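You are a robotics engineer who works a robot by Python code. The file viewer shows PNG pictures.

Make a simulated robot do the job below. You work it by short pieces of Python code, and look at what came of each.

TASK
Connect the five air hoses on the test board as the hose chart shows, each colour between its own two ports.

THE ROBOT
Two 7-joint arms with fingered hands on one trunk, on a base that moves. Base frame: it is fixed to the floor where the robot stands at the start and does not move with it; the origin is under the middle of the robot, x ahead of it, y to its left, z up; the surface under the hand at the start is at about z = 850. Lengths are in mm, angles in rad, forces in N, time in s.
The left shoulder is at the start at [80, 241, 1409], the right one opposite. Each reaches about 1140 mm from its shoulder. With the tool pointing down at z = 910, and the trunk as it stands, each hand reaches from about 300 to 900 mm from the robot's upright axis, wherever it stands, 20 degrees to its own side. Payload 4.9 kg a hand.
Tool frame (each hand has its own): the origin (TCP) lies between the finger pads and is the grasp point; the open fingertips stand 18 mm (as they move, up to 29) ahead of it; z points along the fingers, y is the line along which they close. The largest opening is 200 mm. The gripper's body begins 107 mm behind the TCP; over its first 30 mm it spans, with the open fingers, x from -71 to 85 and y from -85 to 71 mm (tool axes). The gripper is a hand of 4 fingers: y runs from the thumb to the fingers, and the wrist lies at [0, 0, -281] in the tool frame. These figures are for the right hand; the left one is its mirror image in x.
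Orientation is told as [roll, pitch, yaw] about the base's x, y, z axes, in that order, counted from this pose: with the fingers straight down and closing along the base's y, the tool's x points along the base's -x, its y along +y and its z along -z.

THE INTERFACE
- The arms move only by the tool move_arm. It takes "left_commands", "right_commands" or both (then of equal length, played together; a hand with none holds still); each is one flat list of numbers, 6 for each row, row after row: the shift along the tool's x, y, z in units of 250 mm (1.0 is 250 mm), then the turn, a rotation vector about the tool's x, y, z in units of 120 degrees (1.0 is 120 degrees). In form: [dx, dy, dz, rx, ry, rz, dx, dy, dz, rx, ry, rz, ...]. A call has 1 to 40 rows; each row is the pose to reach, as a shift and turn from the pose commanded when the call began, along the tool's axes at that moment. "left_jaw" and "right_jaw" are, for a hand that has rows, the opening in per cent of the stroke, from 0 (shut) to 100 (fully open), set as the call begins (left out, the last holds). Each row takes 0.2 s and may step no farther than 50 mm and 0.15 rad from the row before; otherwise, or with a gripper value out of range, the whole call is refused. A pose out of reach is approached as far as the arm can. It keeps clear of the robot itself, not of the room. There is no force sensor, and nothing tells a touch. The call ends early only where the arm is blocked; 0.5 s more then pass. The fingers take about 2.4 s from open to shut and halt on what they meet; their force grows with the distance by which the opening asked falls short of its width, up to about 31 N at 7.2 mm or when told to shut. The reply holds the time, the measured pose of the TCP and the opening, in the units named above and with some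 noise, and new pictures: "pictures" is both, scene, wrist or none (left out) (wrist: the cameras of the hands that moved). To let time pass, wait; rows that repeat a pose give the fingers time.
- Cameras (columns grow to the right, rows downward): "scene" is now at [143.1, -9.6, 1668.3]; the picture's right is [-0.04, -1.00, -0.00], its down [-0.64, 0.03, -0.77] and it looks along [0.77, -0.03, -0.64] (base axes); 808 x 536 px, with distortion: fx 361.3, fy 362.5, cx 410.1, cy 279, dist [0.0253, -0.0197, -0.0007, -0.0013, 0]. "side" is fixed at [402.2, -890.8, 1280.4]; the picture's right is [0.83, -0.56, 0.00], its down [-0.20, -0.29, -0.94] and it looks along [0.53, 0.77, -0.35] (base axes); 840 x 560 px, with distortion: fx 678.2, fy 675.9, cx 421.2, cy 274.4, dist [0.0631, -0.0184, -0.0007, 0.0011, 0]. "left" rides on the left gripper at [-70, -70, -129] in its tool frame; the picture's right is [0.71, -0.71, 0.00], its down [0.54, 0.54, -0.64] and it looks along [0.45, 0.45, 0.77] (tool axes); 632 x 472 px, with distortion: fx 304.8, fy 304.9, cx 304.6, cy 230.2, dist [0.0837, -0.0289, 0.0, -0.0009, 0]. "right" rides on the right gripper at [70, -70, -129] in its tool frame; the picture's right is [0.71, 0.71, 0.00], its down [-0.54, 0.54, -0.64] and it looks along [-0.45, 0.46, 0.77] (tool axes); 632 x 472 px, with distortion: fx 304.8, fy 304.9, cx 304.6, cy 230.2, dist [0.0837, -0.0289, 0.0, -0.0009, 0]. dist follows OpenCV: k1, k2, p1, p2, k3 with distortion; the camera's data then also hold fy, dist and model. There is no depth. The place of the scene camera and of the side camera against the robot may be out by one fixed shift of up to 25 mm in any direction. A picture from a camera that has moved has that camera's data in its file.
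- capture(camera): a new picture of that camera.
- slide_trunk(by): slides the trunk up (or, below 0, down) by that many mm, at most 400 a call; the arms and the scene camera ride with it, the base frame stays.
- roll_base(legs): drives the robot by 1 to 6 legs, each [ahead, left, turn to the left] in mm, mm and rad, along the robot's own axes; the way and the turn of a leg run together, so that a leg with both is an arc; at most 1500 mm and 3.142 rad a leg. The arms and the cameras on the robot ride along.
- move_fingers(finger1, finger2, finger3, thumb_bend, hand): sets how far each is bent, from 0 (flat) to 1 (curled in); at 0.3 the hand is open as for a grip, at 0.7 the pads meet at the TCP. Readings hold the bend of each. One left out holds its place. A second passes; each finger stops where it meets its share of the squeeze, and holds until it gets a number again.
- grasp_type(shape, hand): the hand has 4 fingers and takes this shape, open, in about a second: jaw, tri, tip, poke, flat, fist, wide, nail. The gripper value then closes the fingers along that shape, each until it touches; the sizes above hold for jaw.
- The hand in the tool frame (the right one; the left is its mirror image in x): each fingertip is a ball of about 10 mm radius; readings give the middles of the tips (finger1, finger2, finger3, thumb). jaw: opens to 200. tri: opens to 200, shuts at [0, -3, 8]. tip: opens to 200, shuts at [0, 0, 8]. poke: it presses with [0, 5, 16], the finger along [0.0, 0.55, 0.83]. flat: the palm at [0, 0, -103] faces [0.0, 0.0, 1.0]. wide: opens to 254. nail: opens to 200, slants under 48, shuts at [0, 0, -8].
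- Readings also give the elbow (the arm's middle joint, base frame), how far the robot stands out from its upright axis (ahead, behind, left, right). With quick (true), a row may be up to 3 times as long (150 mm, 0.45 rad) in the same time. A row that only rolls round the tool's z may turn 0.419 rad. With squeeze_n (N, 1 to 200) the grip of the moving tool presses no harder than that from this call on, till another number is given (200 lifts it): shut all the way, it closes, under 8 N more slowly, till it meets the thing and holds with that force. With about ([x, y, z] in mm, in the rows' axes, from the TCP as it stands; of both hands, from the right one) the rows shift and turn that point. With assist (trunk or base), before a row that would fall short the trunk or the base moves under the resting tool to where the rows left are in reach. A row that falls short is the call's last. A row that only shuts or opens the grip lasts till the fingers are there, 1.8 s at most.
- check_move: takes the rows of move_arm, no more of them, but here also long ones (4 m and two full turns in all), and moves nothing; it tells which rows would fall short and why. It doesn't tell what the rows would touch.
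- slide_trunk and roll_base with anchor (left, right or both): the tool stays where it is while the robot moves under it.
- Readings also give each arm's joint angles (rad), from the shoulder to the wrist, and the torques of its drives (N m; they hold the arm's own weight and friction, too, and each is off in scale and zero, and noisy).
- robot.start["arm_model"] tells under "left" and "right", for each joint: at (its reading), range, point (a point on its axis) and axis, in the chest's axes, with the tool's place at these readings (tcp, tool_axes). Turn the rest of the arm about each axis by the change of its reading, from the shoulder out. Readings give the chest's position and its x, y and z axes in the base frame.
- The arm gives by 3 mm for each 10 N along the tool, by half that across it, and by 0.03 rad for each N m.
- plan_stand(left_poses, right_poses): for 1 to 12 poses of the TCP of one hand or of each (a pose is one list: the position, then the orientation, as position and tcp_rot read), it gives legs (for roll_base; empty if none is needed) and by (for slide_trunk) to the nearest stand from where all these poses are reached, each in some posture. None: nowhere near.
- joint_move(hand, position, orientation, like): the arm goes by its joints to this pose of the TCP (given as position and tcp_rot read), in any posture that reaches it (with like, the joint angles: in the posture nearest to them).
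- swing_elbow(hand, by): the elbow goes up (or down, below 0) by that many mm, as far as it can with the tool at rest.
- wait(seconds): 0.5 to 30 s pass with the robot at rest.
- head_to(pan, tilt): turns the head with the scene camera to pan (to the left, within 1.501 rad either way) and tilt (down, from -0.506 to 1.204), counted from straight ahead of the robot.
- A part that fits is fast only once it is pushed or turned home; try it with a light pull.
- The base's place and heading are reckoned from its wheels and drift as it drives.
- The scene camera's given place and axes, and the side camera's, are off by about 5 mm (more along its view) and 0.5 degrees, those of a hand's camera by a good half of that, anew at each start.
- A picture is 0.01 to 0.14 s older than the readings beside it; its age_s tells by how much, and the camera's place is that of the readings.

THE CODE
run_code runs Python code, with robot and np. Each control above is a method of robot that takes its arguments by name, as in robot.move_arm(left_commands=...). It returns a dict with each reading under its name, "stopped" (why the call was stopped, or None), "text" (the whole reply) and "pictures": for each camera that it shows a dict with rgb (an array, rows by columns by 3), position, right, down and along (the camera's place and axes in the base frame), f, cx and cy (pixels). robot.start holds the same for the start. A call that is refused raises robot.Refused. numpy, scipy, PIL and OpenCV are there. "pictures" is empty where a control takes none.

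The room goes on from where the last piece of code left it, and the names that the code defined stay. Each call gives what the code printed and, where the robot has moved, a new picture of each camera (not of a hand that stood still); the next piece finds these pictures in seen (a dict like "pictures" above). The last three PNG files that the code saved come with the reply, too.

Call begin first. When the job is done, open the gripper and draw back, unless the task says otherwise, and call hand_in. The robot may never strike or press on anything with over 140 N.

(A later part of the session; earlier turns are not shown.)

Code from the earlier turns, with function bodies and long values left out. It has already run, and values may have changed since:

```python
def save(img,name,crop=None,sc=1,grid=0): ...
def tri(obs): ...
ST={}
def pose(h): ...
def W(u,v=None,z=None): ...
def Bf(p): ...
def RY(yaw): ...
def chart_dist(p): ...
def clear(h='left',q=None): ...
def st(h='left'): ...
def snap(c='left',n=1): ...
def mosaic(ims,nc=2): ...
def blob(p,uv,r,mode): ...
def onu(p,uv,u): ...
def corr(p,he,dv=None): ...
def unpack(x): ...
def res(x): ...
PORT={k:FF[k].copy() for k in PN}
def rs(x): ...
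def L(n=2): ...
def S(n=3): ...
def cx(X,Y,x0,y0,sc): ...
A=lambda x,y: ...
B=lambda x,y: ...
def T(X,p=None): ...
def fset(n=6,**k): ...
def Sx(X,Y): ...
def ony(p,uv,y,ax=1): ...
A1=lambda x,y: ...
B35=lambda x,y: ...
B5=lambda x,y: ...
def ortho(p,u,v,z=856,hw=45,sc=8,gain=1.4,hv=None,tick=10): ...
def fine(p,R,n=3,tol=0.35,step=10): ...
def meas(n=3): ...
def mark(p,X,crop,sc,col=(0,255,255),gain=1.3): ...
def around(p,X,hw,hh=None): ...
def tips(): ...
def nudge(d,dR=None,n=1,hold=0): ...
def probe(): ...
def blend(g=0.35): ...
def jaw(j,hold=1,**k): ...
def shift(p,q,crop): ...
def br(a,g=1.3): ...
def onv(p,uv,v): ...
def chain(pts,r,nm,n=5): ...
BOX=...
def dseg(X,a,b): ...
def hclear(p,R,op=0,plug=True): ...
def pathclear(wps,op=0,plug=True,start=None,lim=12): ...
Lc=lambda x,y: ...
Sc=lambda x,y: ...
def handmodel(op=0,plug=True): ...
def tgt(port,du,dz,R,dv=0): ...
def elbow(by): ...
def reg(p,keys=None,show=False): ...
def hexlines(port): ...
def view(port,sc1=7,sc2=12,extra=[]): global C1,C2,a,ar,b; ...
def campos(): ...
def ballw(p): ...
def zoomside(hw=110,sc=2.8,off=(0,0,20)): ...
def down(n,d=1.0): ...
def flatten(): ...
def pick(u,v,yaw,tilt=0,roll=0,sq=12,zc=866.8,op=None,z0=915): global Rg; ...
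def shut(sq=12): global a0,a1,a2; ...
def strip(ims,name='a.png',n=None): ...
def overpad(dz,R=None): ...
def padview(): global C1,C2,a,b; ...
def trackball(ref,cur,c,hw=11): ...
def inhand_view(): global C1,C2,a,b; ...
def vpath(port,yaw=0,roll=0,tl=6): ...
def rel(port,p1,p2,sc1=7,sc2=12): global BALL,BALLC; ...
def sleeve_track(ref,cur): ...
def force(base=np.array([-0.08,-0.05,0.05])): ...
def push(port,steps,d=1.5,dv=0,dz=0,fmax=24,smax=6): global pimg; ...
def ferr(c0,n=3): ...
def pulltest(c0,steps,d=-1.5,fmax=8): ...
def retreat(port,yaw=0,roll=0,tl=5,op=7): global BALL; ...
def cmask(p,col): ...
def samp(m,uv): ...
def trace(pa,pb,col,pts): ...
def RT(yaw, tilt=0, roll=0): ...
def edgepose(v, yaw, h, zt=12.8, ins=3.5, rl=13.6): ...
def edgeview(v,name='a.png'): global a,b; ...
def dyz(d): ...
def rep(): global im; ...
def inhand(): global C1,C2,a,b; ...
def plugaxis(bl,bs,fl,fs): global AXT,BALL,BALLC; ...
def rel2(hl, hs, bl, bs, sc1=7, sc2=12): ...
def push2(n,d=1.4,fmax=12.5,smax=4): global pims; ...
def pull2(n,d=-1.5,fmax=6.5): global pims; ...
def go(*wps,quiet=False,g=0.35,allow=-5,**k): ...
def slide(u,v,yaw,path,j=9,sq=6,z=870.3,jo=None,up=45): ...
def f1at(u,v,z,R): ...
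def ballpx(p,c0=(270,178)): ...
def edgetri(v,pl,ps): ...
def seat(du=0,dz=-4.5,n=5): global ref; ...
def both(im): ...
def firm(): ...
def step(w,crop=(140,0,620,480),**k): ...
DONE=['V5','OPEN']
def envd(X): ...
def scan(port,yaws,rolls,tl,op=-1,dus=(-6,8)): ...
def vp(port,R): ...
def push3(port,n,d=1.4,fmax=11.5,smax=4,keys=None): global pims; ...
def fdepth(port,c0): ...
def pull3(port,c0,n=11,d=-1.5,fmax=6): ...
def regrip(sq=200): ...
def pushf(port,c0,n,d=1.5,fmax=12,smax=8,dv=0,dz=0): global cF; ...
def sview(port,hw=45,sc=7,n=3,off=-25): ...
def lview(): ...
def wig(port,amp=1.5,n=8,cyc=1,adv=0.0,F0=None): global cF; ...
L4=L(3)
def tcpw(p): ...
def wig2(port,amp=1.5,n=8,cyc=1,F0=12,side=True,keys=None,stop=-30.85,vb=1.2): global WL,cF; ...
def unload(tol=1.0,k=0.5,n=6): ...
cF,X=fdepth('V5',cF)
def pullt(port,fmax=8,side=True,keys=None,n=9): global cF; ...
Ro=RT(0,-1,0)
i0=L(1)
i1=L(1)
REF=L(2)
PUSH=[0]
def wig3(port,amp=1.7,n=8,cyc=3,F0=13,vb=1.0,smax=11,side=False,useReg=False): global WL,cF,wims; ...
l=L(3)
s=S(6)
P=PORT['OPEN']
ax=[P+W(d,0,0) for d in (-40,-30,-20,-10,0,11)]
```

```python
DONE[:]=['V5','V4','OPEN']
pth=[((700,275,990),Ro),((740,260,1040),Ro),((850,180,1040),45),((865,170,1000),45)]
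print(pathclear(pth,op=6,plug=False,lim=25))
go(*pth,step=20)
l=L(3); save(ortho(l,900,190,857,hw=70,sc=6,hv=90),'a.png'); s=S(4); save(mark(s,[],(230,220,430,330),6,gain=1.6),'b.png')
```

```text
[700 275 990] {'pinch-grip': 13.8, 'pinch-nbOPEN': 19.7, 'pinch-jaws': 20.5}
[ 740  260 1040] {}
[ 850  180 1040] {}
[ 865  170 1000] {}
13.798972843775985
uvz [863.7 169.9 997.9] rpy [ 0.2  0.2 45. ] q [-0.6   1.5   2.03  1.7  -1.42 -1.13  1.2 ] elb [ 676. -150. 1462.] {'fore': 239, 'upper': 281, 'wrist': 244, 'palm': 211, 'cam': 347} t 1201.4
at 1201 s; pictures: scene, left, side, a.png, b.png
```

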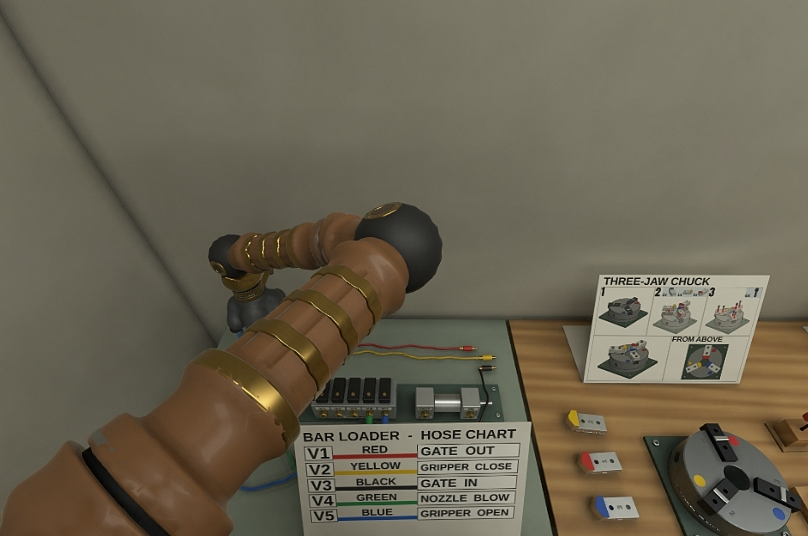

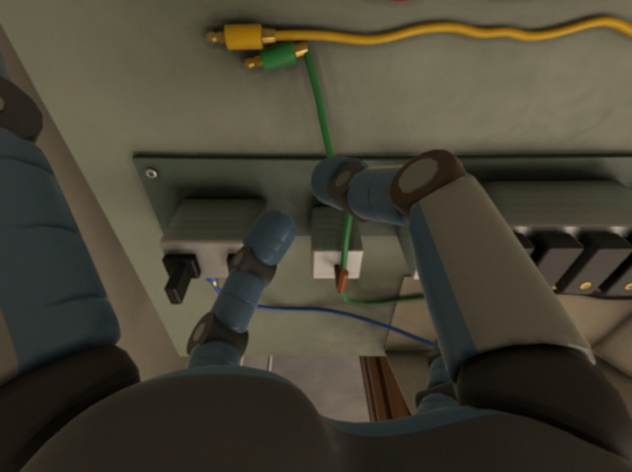

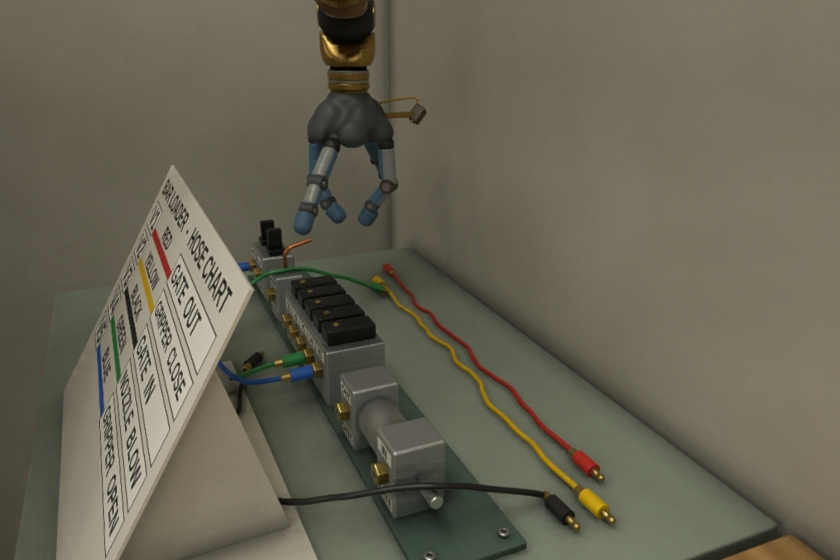

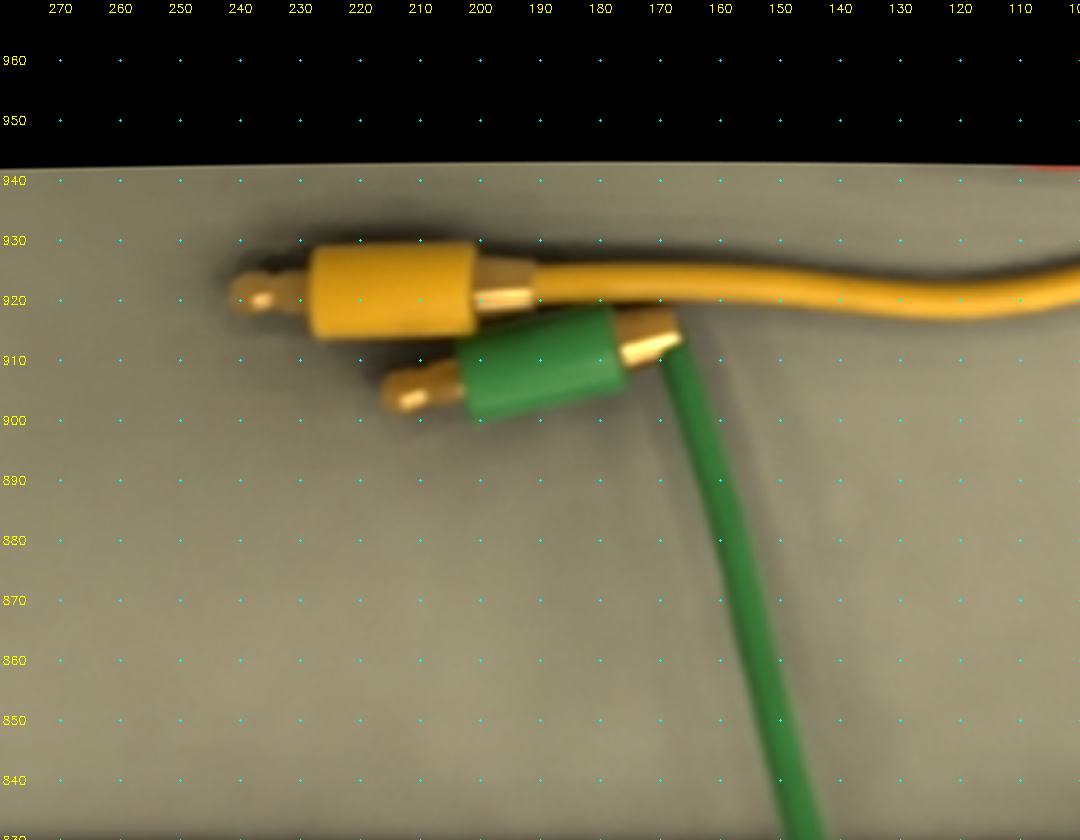

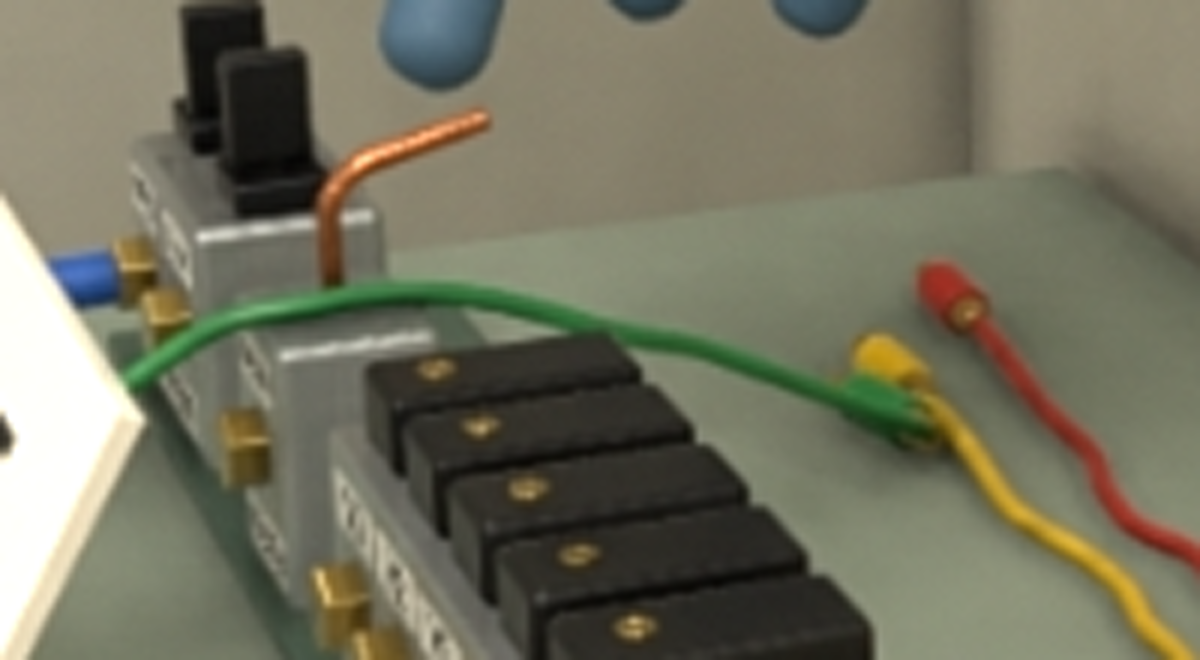

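```python
print(BOX)
sc_=np.array([(850,400),(780,372),(700,347),(600,327),(520,305),(420,293),(330,298),(240,318),(180,350),(130,383)])/6+[230,220]-0.4
lc_=np.array([(307,52),(313,80),(320,112),(326,140),(330,156),(348,215),(346,245),(344,268),(344,295)],float)
def curve3(pa,ca,pb,cb_):
    t=np.linspace(0,len(ca)-1,400); A_=np.c_[np.interp(t,range(len(ca)),ca[:,0]),np.interp(t,range(len(ca)),ca[:,1])]
    out=[]
    for q in cb_:
        r=[tri([(pa,x),(pb,q)]) for x in A_[::2]]; i=int(np.argmin([np.max(e) for X,e in r])); out.append(Bf(r[i][0])); print(Bf(r[i][0]).round(1),r[i][1])
    return np.array(out)
GC=curve3(l,lc_,s,sc_)
```

```text
{'valve': (729, 797, -135, 62, 926.5), 'sol': (735.5, 792, -123, 49, 949), 'cylIN': (728, 776, -337, -296, 926), 'cylOUT': (728, 776, -228, -186, 926), 'cyl': (732, 772, -385, -228, 915), 'noz': (729, 768, 115, 160, 928), 'grip': (730, 776, 207, 297, 930), 'jaws': (738, 768, 215, 290, 942), 'jawtop': (744, 762, 219, 285, 969), 'plate': (727, 823, -408, 330, 858)}
[889.2 160.9 871.6] [0.2, 0.2]
[867.4 154.5 885.6] [0.1, 0.1]
[843.5 147.1 899.2] [0.2, 0.2]
[814.8 136.8 912.7] [0.3, 0.3]
[793.2 132.5 923.7] [0.0, 0.0]
[768.7 132.8 930.4] [0.2, 0.2]
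[746.4 132.4 932.8] [0.0, 0.0]
[724.2 130.6 931.6] [0.2, 0.2]
[709.2 128.9 926.3] [0.2, 0.2]
[696.5 127.3 920.5] [0.2, 0.2]
at 1201 s; pictures: none, as the robot has not moved
```

```python
for y in (10,18,25,32):
    for tl in (0,-6,-12):
        R=RT(y,tl,0); o={}
        for X in ((845,147.5,898.5),(808,132,915)):
            p=np.array(X)-Bf(R[:,2]*6)
            for k,d in hclear(W(p),R,8,False).items(): o[k]=min(o.get(k,99),d)
        print(y,tl,{k:round(float(d),1) for k,d in sorted(o.items(),key=lambda t:t[1]) if d<15})
```

```text
10 0 {'f3-tube': 1.3, 'f3-noz': 1.8}
10 -6 {'f3-tube': 3.0, 'f3-noz': 6.4}
10 -12 {'f3-tube': 5.8, 'f3-noz': 12.5}
18 0 {'f3-noz': 0.6, 'f3-tube': 11.0}
18 -6 {'f3-noz': 5.5, 'f3-tube': 12.1}
18 -12 {'f3-noz': 11.4, 'f3-tube': 14.1}
25 0 {'f3-noz': 11.6, 'pinch-noz': 14.4}
25 -6 {'f3-noz': 14.6}
25 -12 {}
32 0 {'f3-valve': 0.2, 'pinch-noz': 10.2, 'f3-sol': 14.7}
32 -6 {'f3-valve': 1.1, 'pinch-noz': 12.2}
32 -12 {'f3-valve': 10.9, 'pinch-noz': 13.7}
at 1201 s; pictures: none, as the robot has not moved
```

```python
Rh=RT(25,-10,0)
def at(X,R,zt=7): return (np.array(X,float)-Bf(R[:,2]*zt),R)
jaw(12,3)
pth=[at((850,149,990),Rh),at((847,148,935),Rh),at((845,147.5,898),Rh)]
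print(pathclear(pth,op=8,plug=False,lim=15))
go(*pth[:2],step=12); i0=L(1); go(pth[2],step=8); i1=L(1); s1=S(2)
jaw(0,6,squeeze_n=5); i2=L(1)
go(at((812,133,914),Rh),step=6); i3=L(2)
save(mosaic([x['rgb'][0:300,130:480] for x in (i0,i1,i2,i3)],2),'a.png',sc=2)
s=S(4); save(mark(s,[],(230,220,430,330),6,gain=1.6),'b.png')
```

```text
w 24.3 [0.0, 0.65, 0.0, 0.65] [[-146.2, 0.5, -13.5], [0.7, 21.0, 7.4], [146.2, -0.3, -13.9], [-0.6, -22.0, 8.6]]
[851.1 149.5 996.9] {}
[848.1 148.5 941.9] {}
[846.1 148.  904.9] {}
17.680978741233165
uvz [846.4 147.7 940.8] rpy [ 0.1 10.  24.8] q [-0.54  1.42  2.07  1.54 -1.52 -1.21  0.97] elb [ 682. -122. 1425.] {'fore': 212, 'upper': 246, 'wrist': 243, 'palm': 211, 'cam': 333} t 1204.9
uvz [847.7 148.5 904.9] rpy [ 0.1 10.2 25.4] q [-0.52  1.36  2.1   1.47 -1.5  -1.18  1.  ] elb [ 683. -115. 1402.] {'fore': 192, 'upper': 223, 'wrist': 248, 'palm': 220, 'cam': 342} t 1206.6
w 0.0 [0.14, 0.67, 0.21, 0.7] [[-130.7, 0.1, -0.9], [0.0, 6.4, 12.8], [122.9, 0.4, 2.8], [-0.1, -11.4, 12.2]]
uvz [813.8 133.7 922.5] rpy [ 0.  10.  25.3] q [-0.59  1.4   2.12  1.62 -1.47 -1.18  0.93] elb [ 669. -141. 1419.] {'fore': 185, 'upper': 238, 'wrist': 208, 'palm': 180, 'cam': 302} t 1210.6
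at 1211 s; pictures: scene, left, side, a.png, b.png
```

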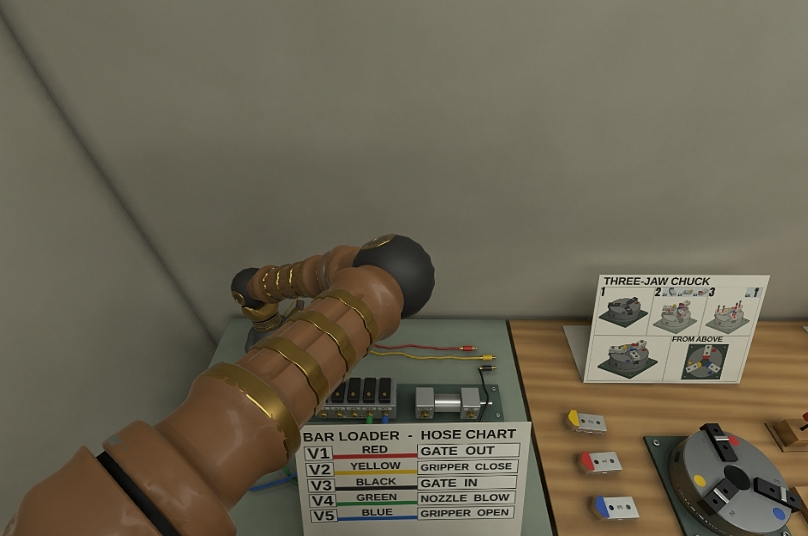

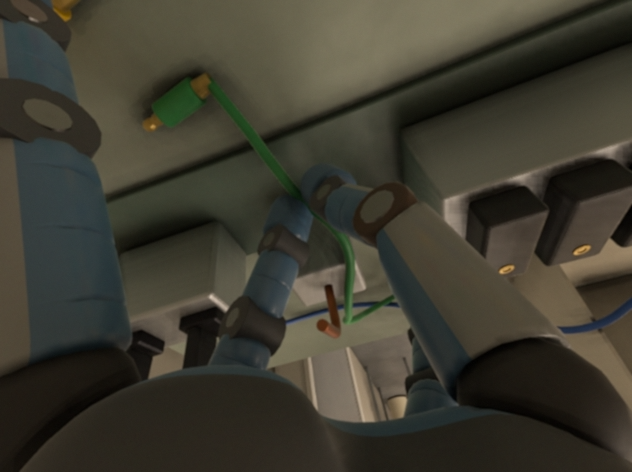

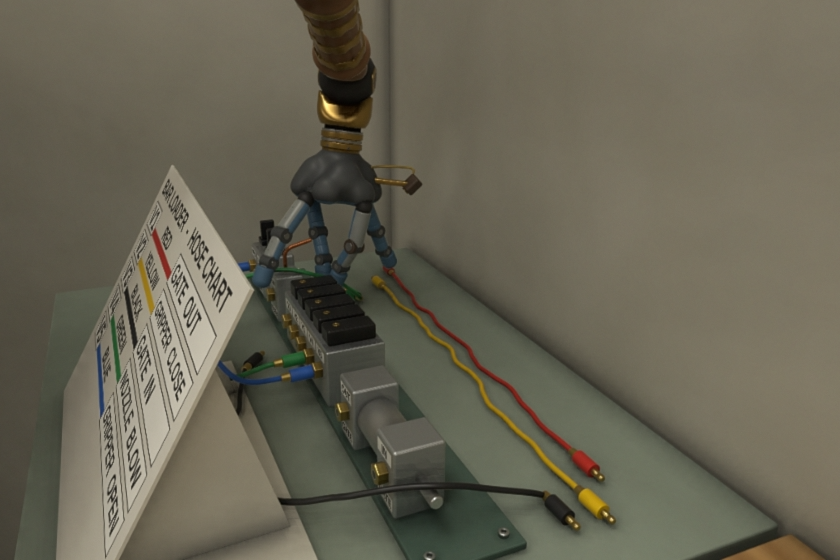

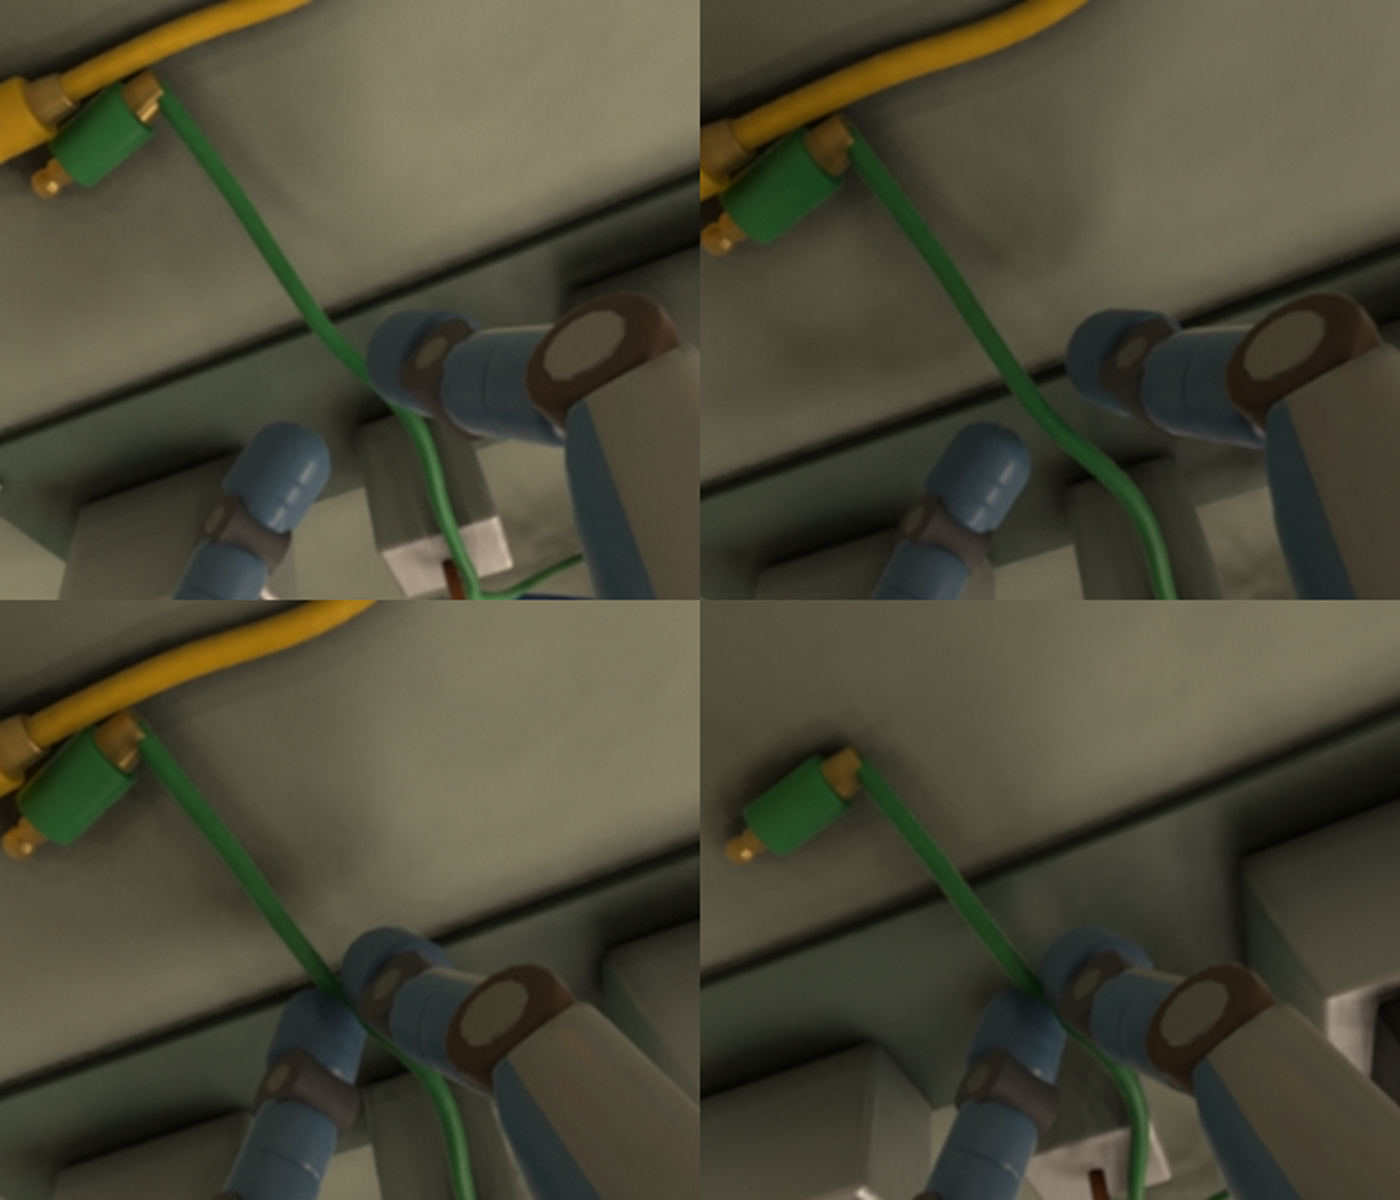

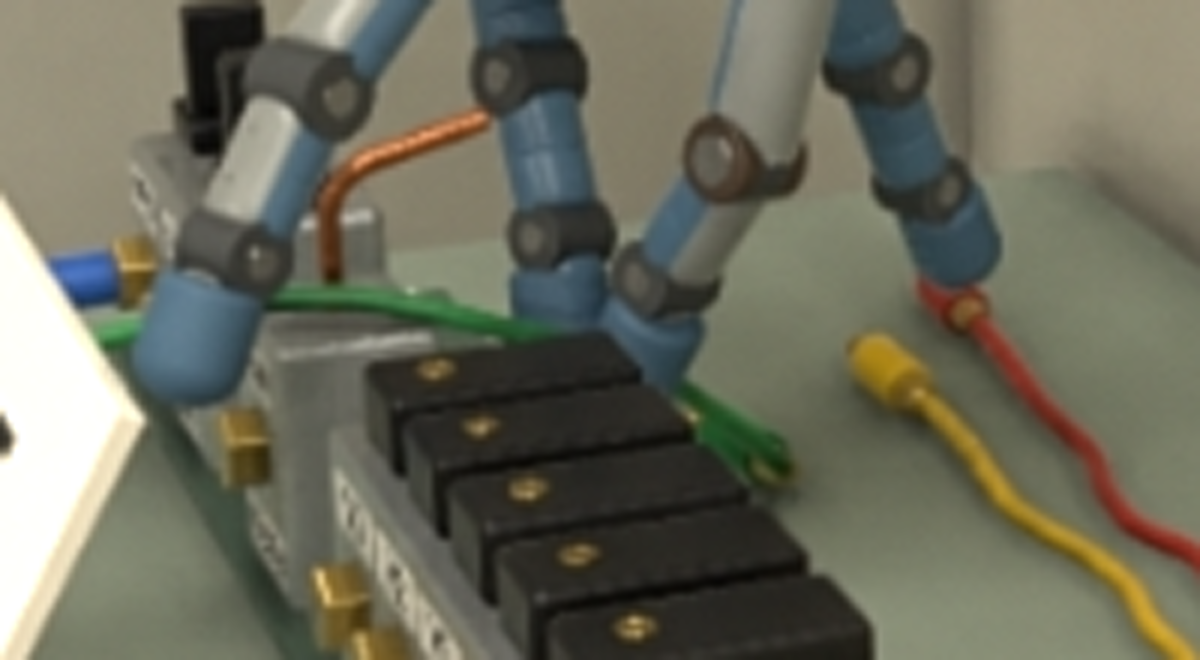

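```python
jaw(11,4); 
pth=[at((822,136,945),Rh),at((850,150,1000),Rh),((850,165,1005),70)]
print(pathclear(pth,op=7,plug=False,lim=15))
go(*pth,step=12)
l=L(3); save(ortho(l,875,175,857,hw=55,sc=7,hv=70),'a.png'); s=S(4); save(mark(s,[],(230,220,430,330),6,gain=1.6),'b.png')
```

```text
w 22.4 [0.0, 0.65, 0.0, 0.65] [[-146.1, -0.4, -13.6], [0.3, 20.2, 8.1], [146.3, 0.4, -14.9], [0.5, -21.1, 7.7]]
[823.1 136.5 951.9] {}
[ 851.1  150.5 1006.9] {}
[ 850  165 1005] {}
22.912497067338705
uvz [ 849.2  165.5 1005.7] rpy [ 0.  -0.2 70.1] q [-0.62  1.53  2.05  1.77 -1.42 -1.12  1.6 ] elb [ 669. -159. 1474.] {'fore': 238, 'upper': 293, 'wrist': 228, 'palm': 194, 'cam': 339} t 1217.0
at 1217 s; pictures: scene, left, side, a.png, b.png
```

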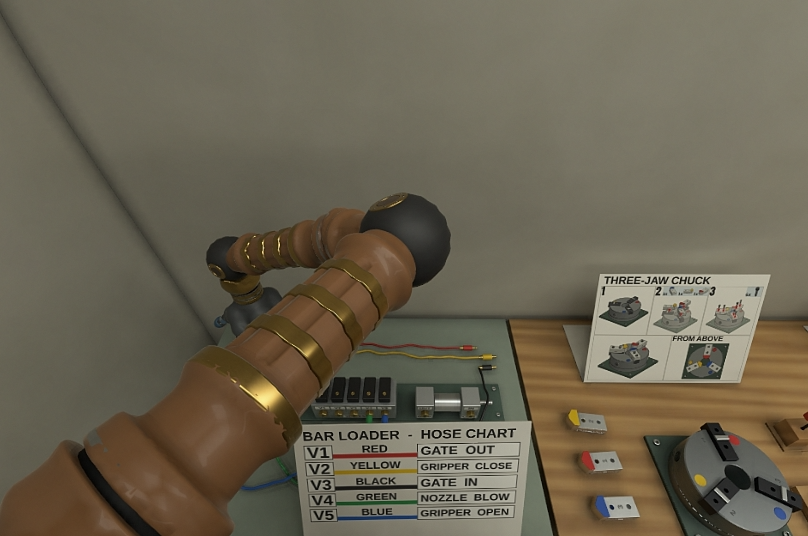

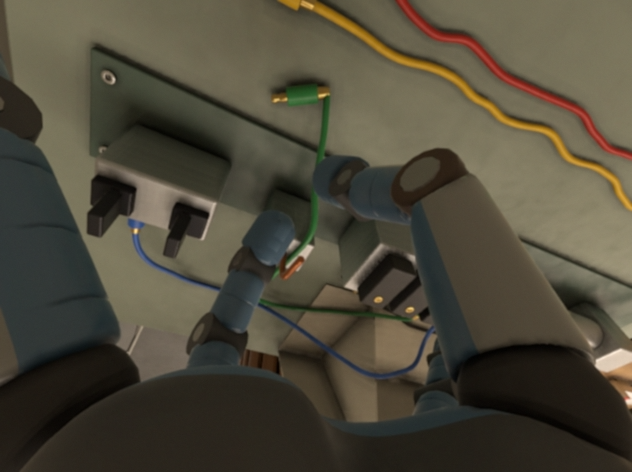

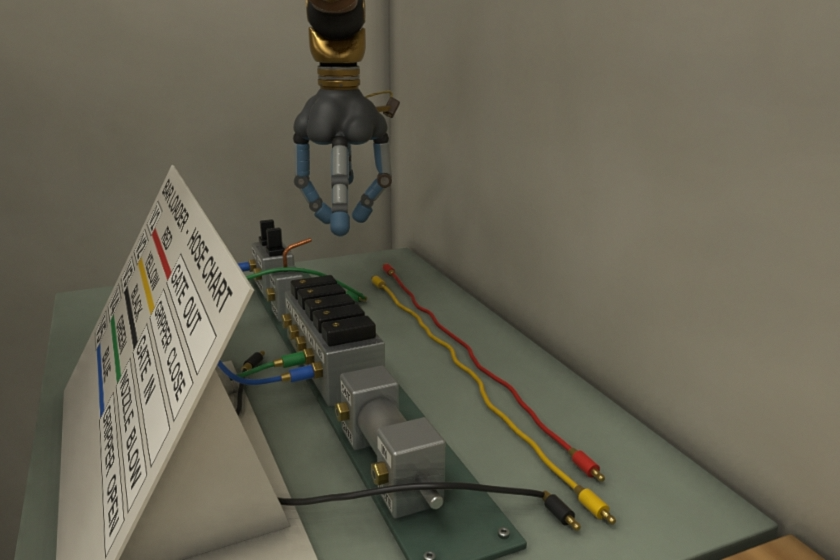

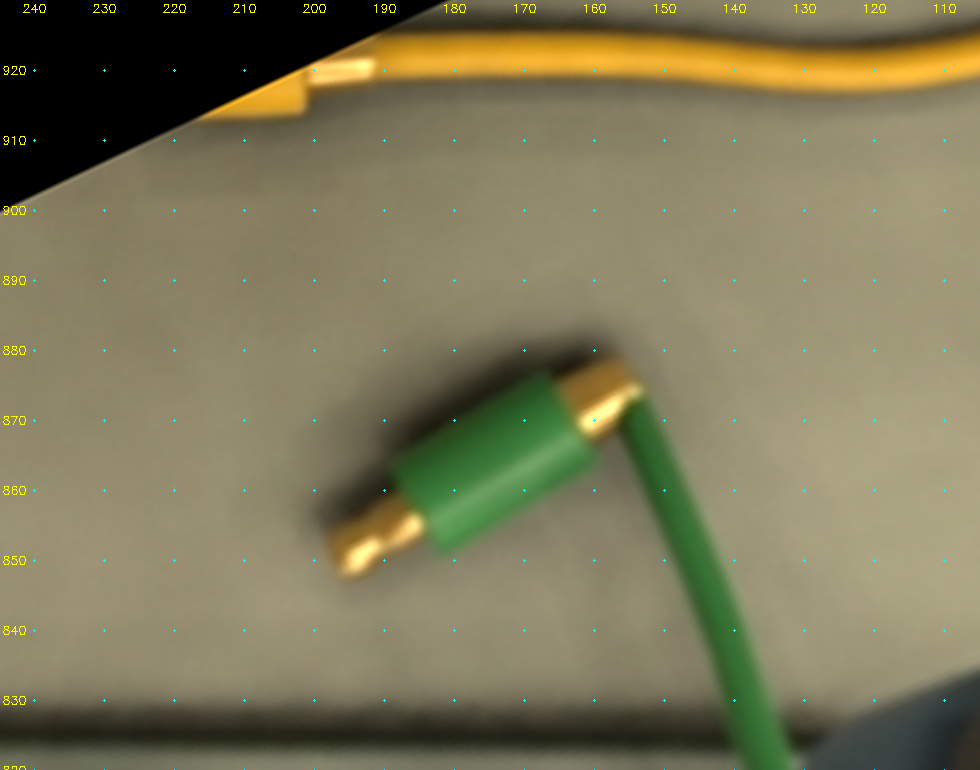

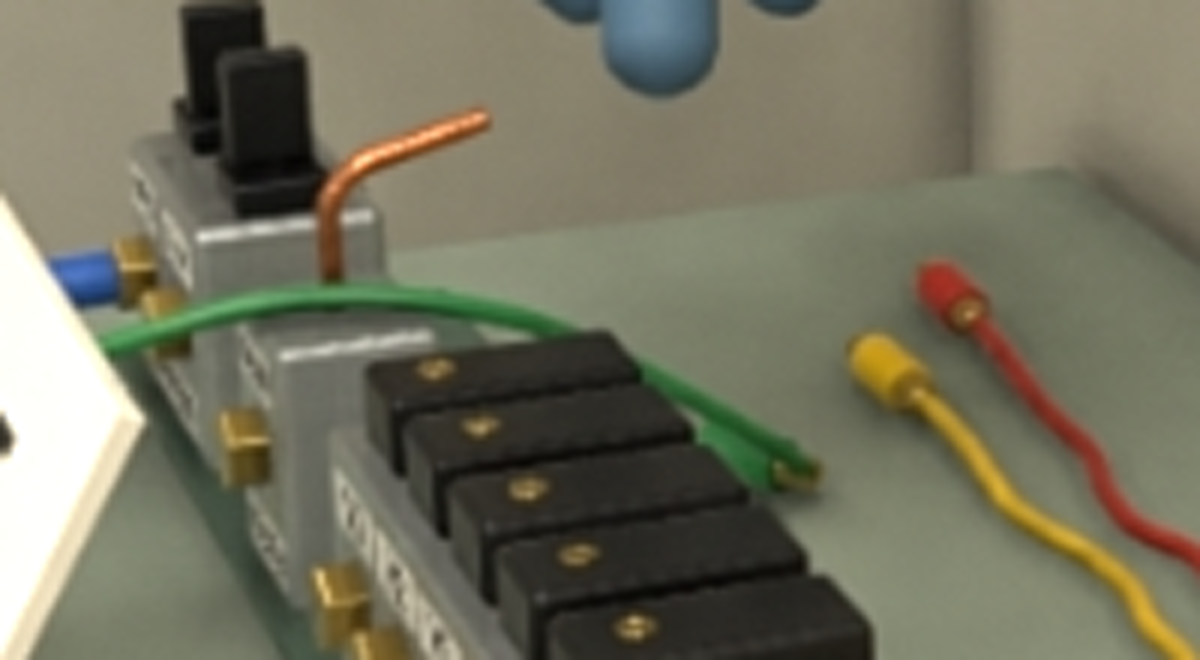

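```python
for y in (105,112,118):
    print(y,{k:round(float(d),1) for k,d in sorted(hclear(W(863.8,174.3,866.8),RY(y),7,False).items(),key=lambda t:t[1]) if d<20})
print([ (j['range']) for j in robot.start['arm_model']['left']['joints']] if 'joints' in robot.start['arm_model']['left'] else robot.start['arm_model']['left'])
jaw(10,3)
go(((863.8,174.3,960),116),step=15,astep=0.1)
l=L(3); save(ortho(l,864,174,857,hw=40,sc=9,hv=45),'a.png')
```

```text
105 {'pinch-table': -0.2, 'pinch-plate': 7.5, 'f1-plate': 8.3, 'pinch-tube': 12.9, 'f1-table': 15.8, 'f3-table': 15.8, 'palm-tube': 18.5}
112 {'pinch-table': -0.2, 'f1-plate': 7.8, 'pinch-plate': 8.2, 'pinch-tube': 9.8, 'f1-table': 15.8, 'f3-table': 15.8, 'palm-tube': 17.1}
118 {'pinch-table': -0.2, 'f1-plate': 7.8, 'pinch-plate': 9.2, 'pinch-tube': 9.2, 'f1-grip': 11.1, 'f1-table': 15.8, 'f3-table': 15.8, 'palm-tube': 16.9}
{'at': [-1.3809, 1.31458, 1.21265, 2.23105, -1.57603, -2.00765, 0.76637], 'range': [[-1.8675, 1.8675], [-1.15192, 2.16421], [-2.56563, 2.56563], [0.03491, 2.56563], [-2.86234, 2.86234], [-2.00713, 2.00713], [-3.00197, 3.00197]], 'point': [[74.7, 245.6, 110.0], [75.1, 245.3, -0.3], [99.7, 117.7, -33.9], [195.9, -176.2, -97.9], [308.3, -118.5, -41.4], [484.1, 65.3, 77.4], [484.5, 65.0, 7.4]], 'axis': [[-0.0035, 0.0031, 1.0], [-0.982, -0.1888, -0.0028], [-0.1835, 0.9508, 0.2498], [-0.3025, -0.2964, 0.9059], [-0.6262, -0.6547, -0.4233], [0.7201, -0.6938, 0.0078], [-0.0058, 0.0052, 1.0]], 'slides': [False, False, False, False, False, False, False], 'tcp': [485.7, 63.9, -203.3], 'tool_axes': [[-1.0, 0.0004, -0.0058], [0.0004, 1.0, -0.0052], [0.0058, -0.0052, -1.0]]}
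w 19.9 [0.0, 0.66, 0.0, 0.66] [[-146.3, 0.0, -14.1], [-0.4, 20.7, 8.2], [144.5, -0.5, -11.0], [0.4, -20.1, 8.3]]
uvz [865.2 173.8 959.7] rpy [  0.2   0.  116. ] q [-0.55  1.48  2.11  1.65 -1.42 -1.04  2.43] elb [ 685. -134. 1454.] {'fore': 221, 'upper': 276, 'wrist': 241, 'palm': 213, 'cam': 340} t 1220.3
at 1220 s; pictures: scene, left, side, a.png
```

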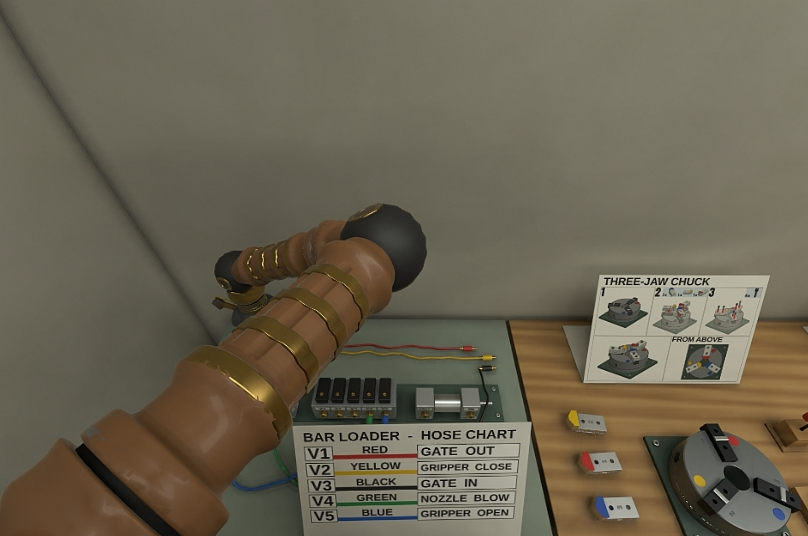

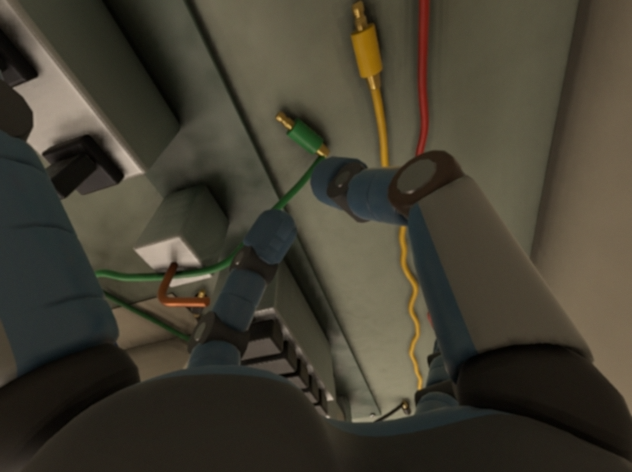

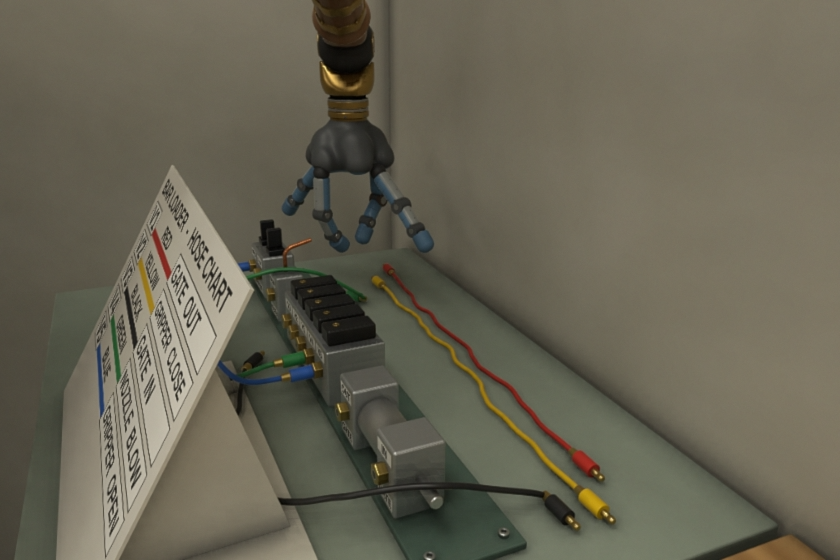

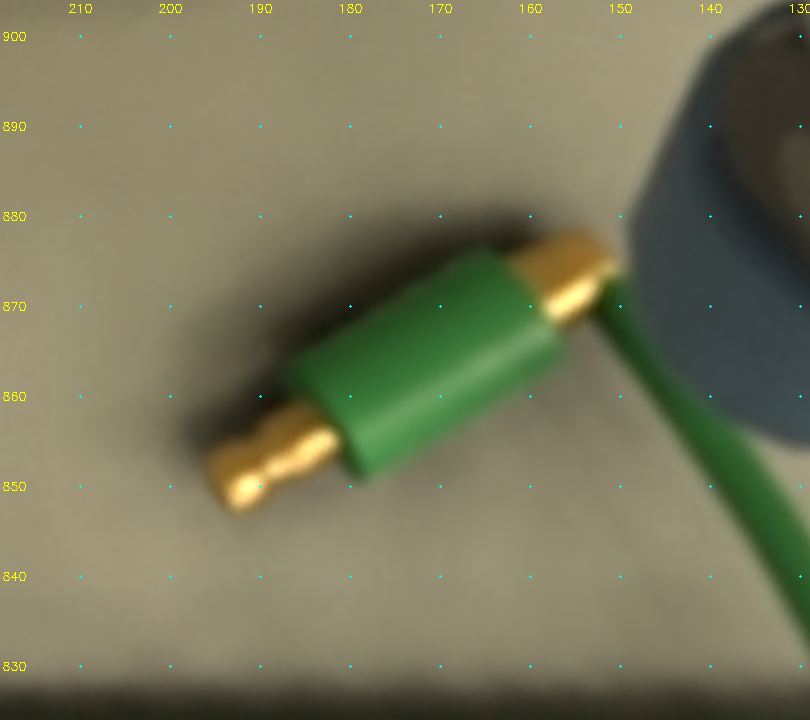

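```python
pick(864.8,170.5,119); shut()
```

```text
uvz [864.9 170.1 869.8] rpy [  0.1   0.1 119. ] q [-0.5   1.36  2.18  1.5  -1.36 -0.96  2.51] elb [ 680. -107. 1395.] {'fore': 168, 'upper': 220, 'wrist': 240, 'palm': 235, 'cam': 354} t 1224.7
[[-146.3, 0.0, -14.1], [-0.4, 20.7, 8.2], [146.4, 0.3, -13.6], [0.4, -20.1, 8.3]]
w 8.8 [0.21, 0.69, 0.22, 0.68] [[-123.7, 0.0, 3.3], [0.1, 14.3, 7.8], [121.0, 0.2, 4.5], [0.8, -14.8, 7.9]]
[[-115.9, 0.2, 6.1], [0.1, 14.3, 7.8], [116.3, -0.2, 5.2], [0.8, -14.8, 7.9]] [0.26, 0.69, 0.26, 0.68]
at 1228 s; pictures: scene, left, side, a.png
```

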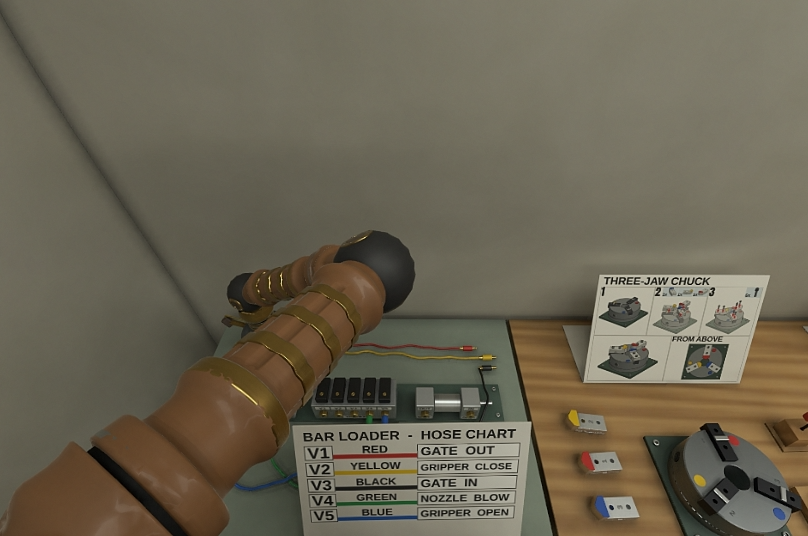

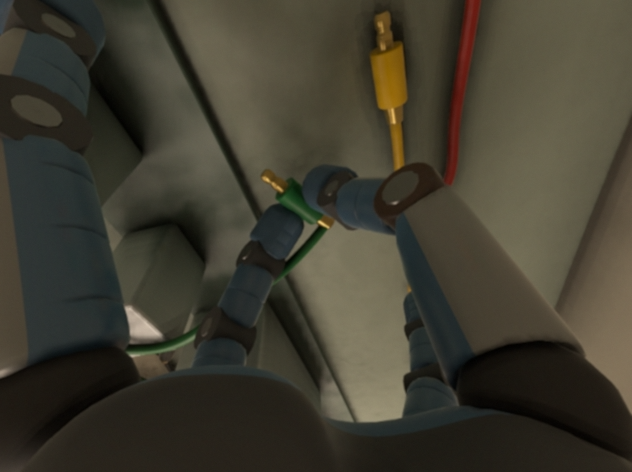

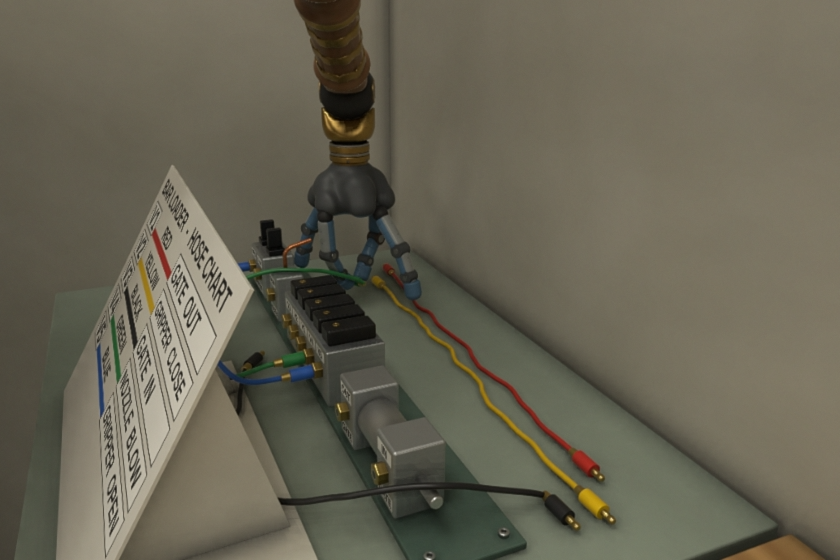

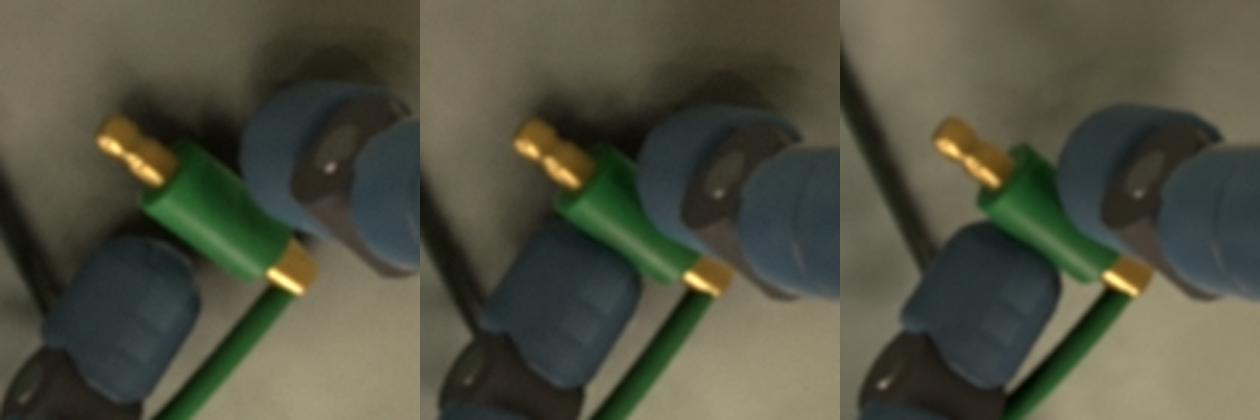

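```python
ref=L(2); cb=(268.5,176.5); cf=(326,222)
for v_ in (175,183,190,200):
    p,R=edgepose(v_,90,-4,rl=17); print(v_,{k:round(float(d),1) for k,d in sorted(hclear(W(p),R,0,False).items(),key=lambda t:t[1]) if d<12})
flatten(); print(both(L(1)))
pth=[((858,178,898),95),((840,186,892),RT(90,0,-17)),edgepose(188,90,16,rl=17),edgepose(188,90,4,rl=17)]
print(pathclear(pth,op=0,plug=False,lim=10))
```

```text
175 {'pinch-plate': -0.1, 'pinch-table': 2.5, 'pinch-noz': 9.3}
183 {'pinch-plate': -0.1, 'pinch-table': 2.5}
190 {'pinch-plate': -0.1, 'pinch-table': 2.5, 'pinch-grip': 6.5}
200 {'pinch-grip': -1.6, 'pinch-plate': -0.1, 'pinch-table': 2.5, 'pinch-jaws': 7.6}
[0.05, 0.69, 0.01, 0.68] [[-139.9, -0.6, -9.4], [0.1, 14.3, 7.8], [140.6, 0.1, -10.0], [0.8, -14.8, 7.9]]
(array([ 0.02, -0.01]), array([0.08, 0.04]))
[858 178 898] {'pinch-tube': 9.3}
[840 186 892] {}
[820.5 188.  893.2] {}
[820.5 188.  881.2] {'pinch-plate': 5.3, 'pinch-grip': 9.2}
5.297454793769935
at 1235 s; pictures: scene, left, side
```

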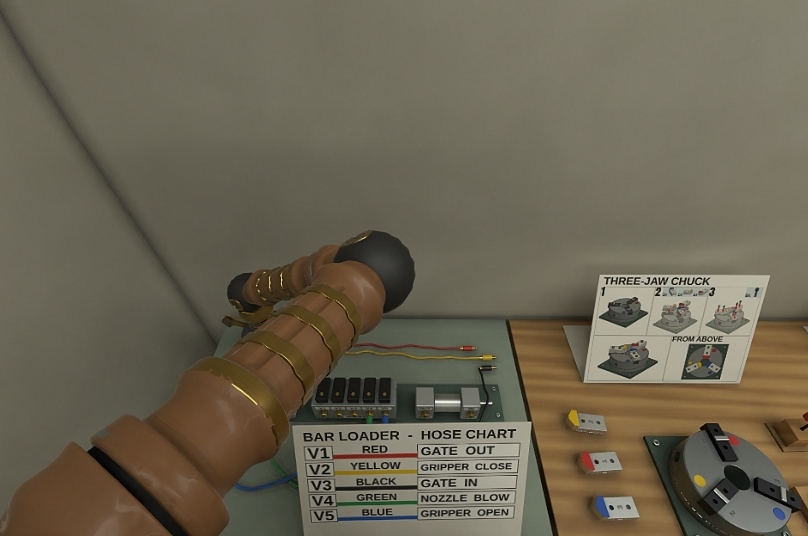

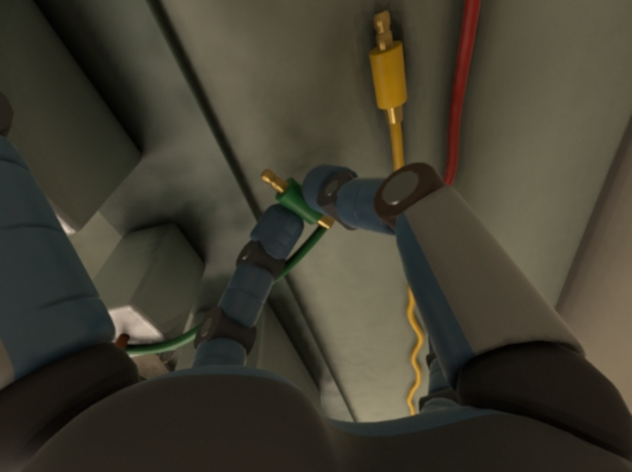

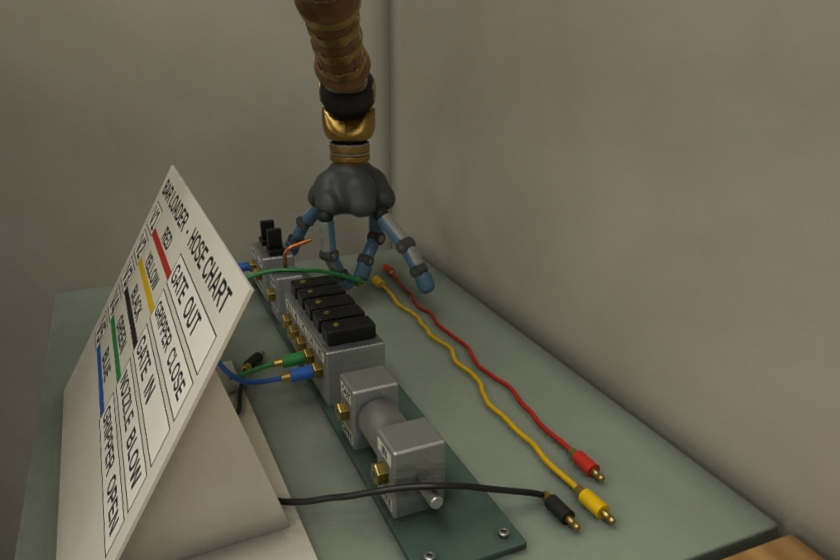

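```python
pth=[((858,178,898),95),((840,184,892),RT(90,0,-17)),edgepose(184,90,16,rl=17),edgepose(184,90,4,rl=17)]
for w in pth:
    go(w,step=6,astep=0.06,quiet=True); print(both(L(1)),force())
st(); edgeview(184)
```

```text
(array([-0.17, -0.16]), array([-0.04,  0.12])) [-0.2 -0.2 -0. ]
(array([-0.31, -0.8 ]), array([0.28, 0.23])) [-1.9 -0.   0.6]
(array([-0.31, -0.88]), array([0.3 , 0.25])) [-2.5 -0.2  0.8]
(array([-0.44, -1.32]), array([0.27, 0.27])) [-1.7  0.1  0.5]
uvz [821.3 183.3 881.7] rpy [16.8  0.  89.9] q [-0.47  1.3   2.09  1.36 -1.65 -1.19  2.23] elb [ 685.  -91. 1374.] {'fore': 176, 'upper': 197, 'wrist': 262, 'palm': 235, 'cam': 377} t 1240.4
at 1240 s; pictures: scene, left, side, a.png
```

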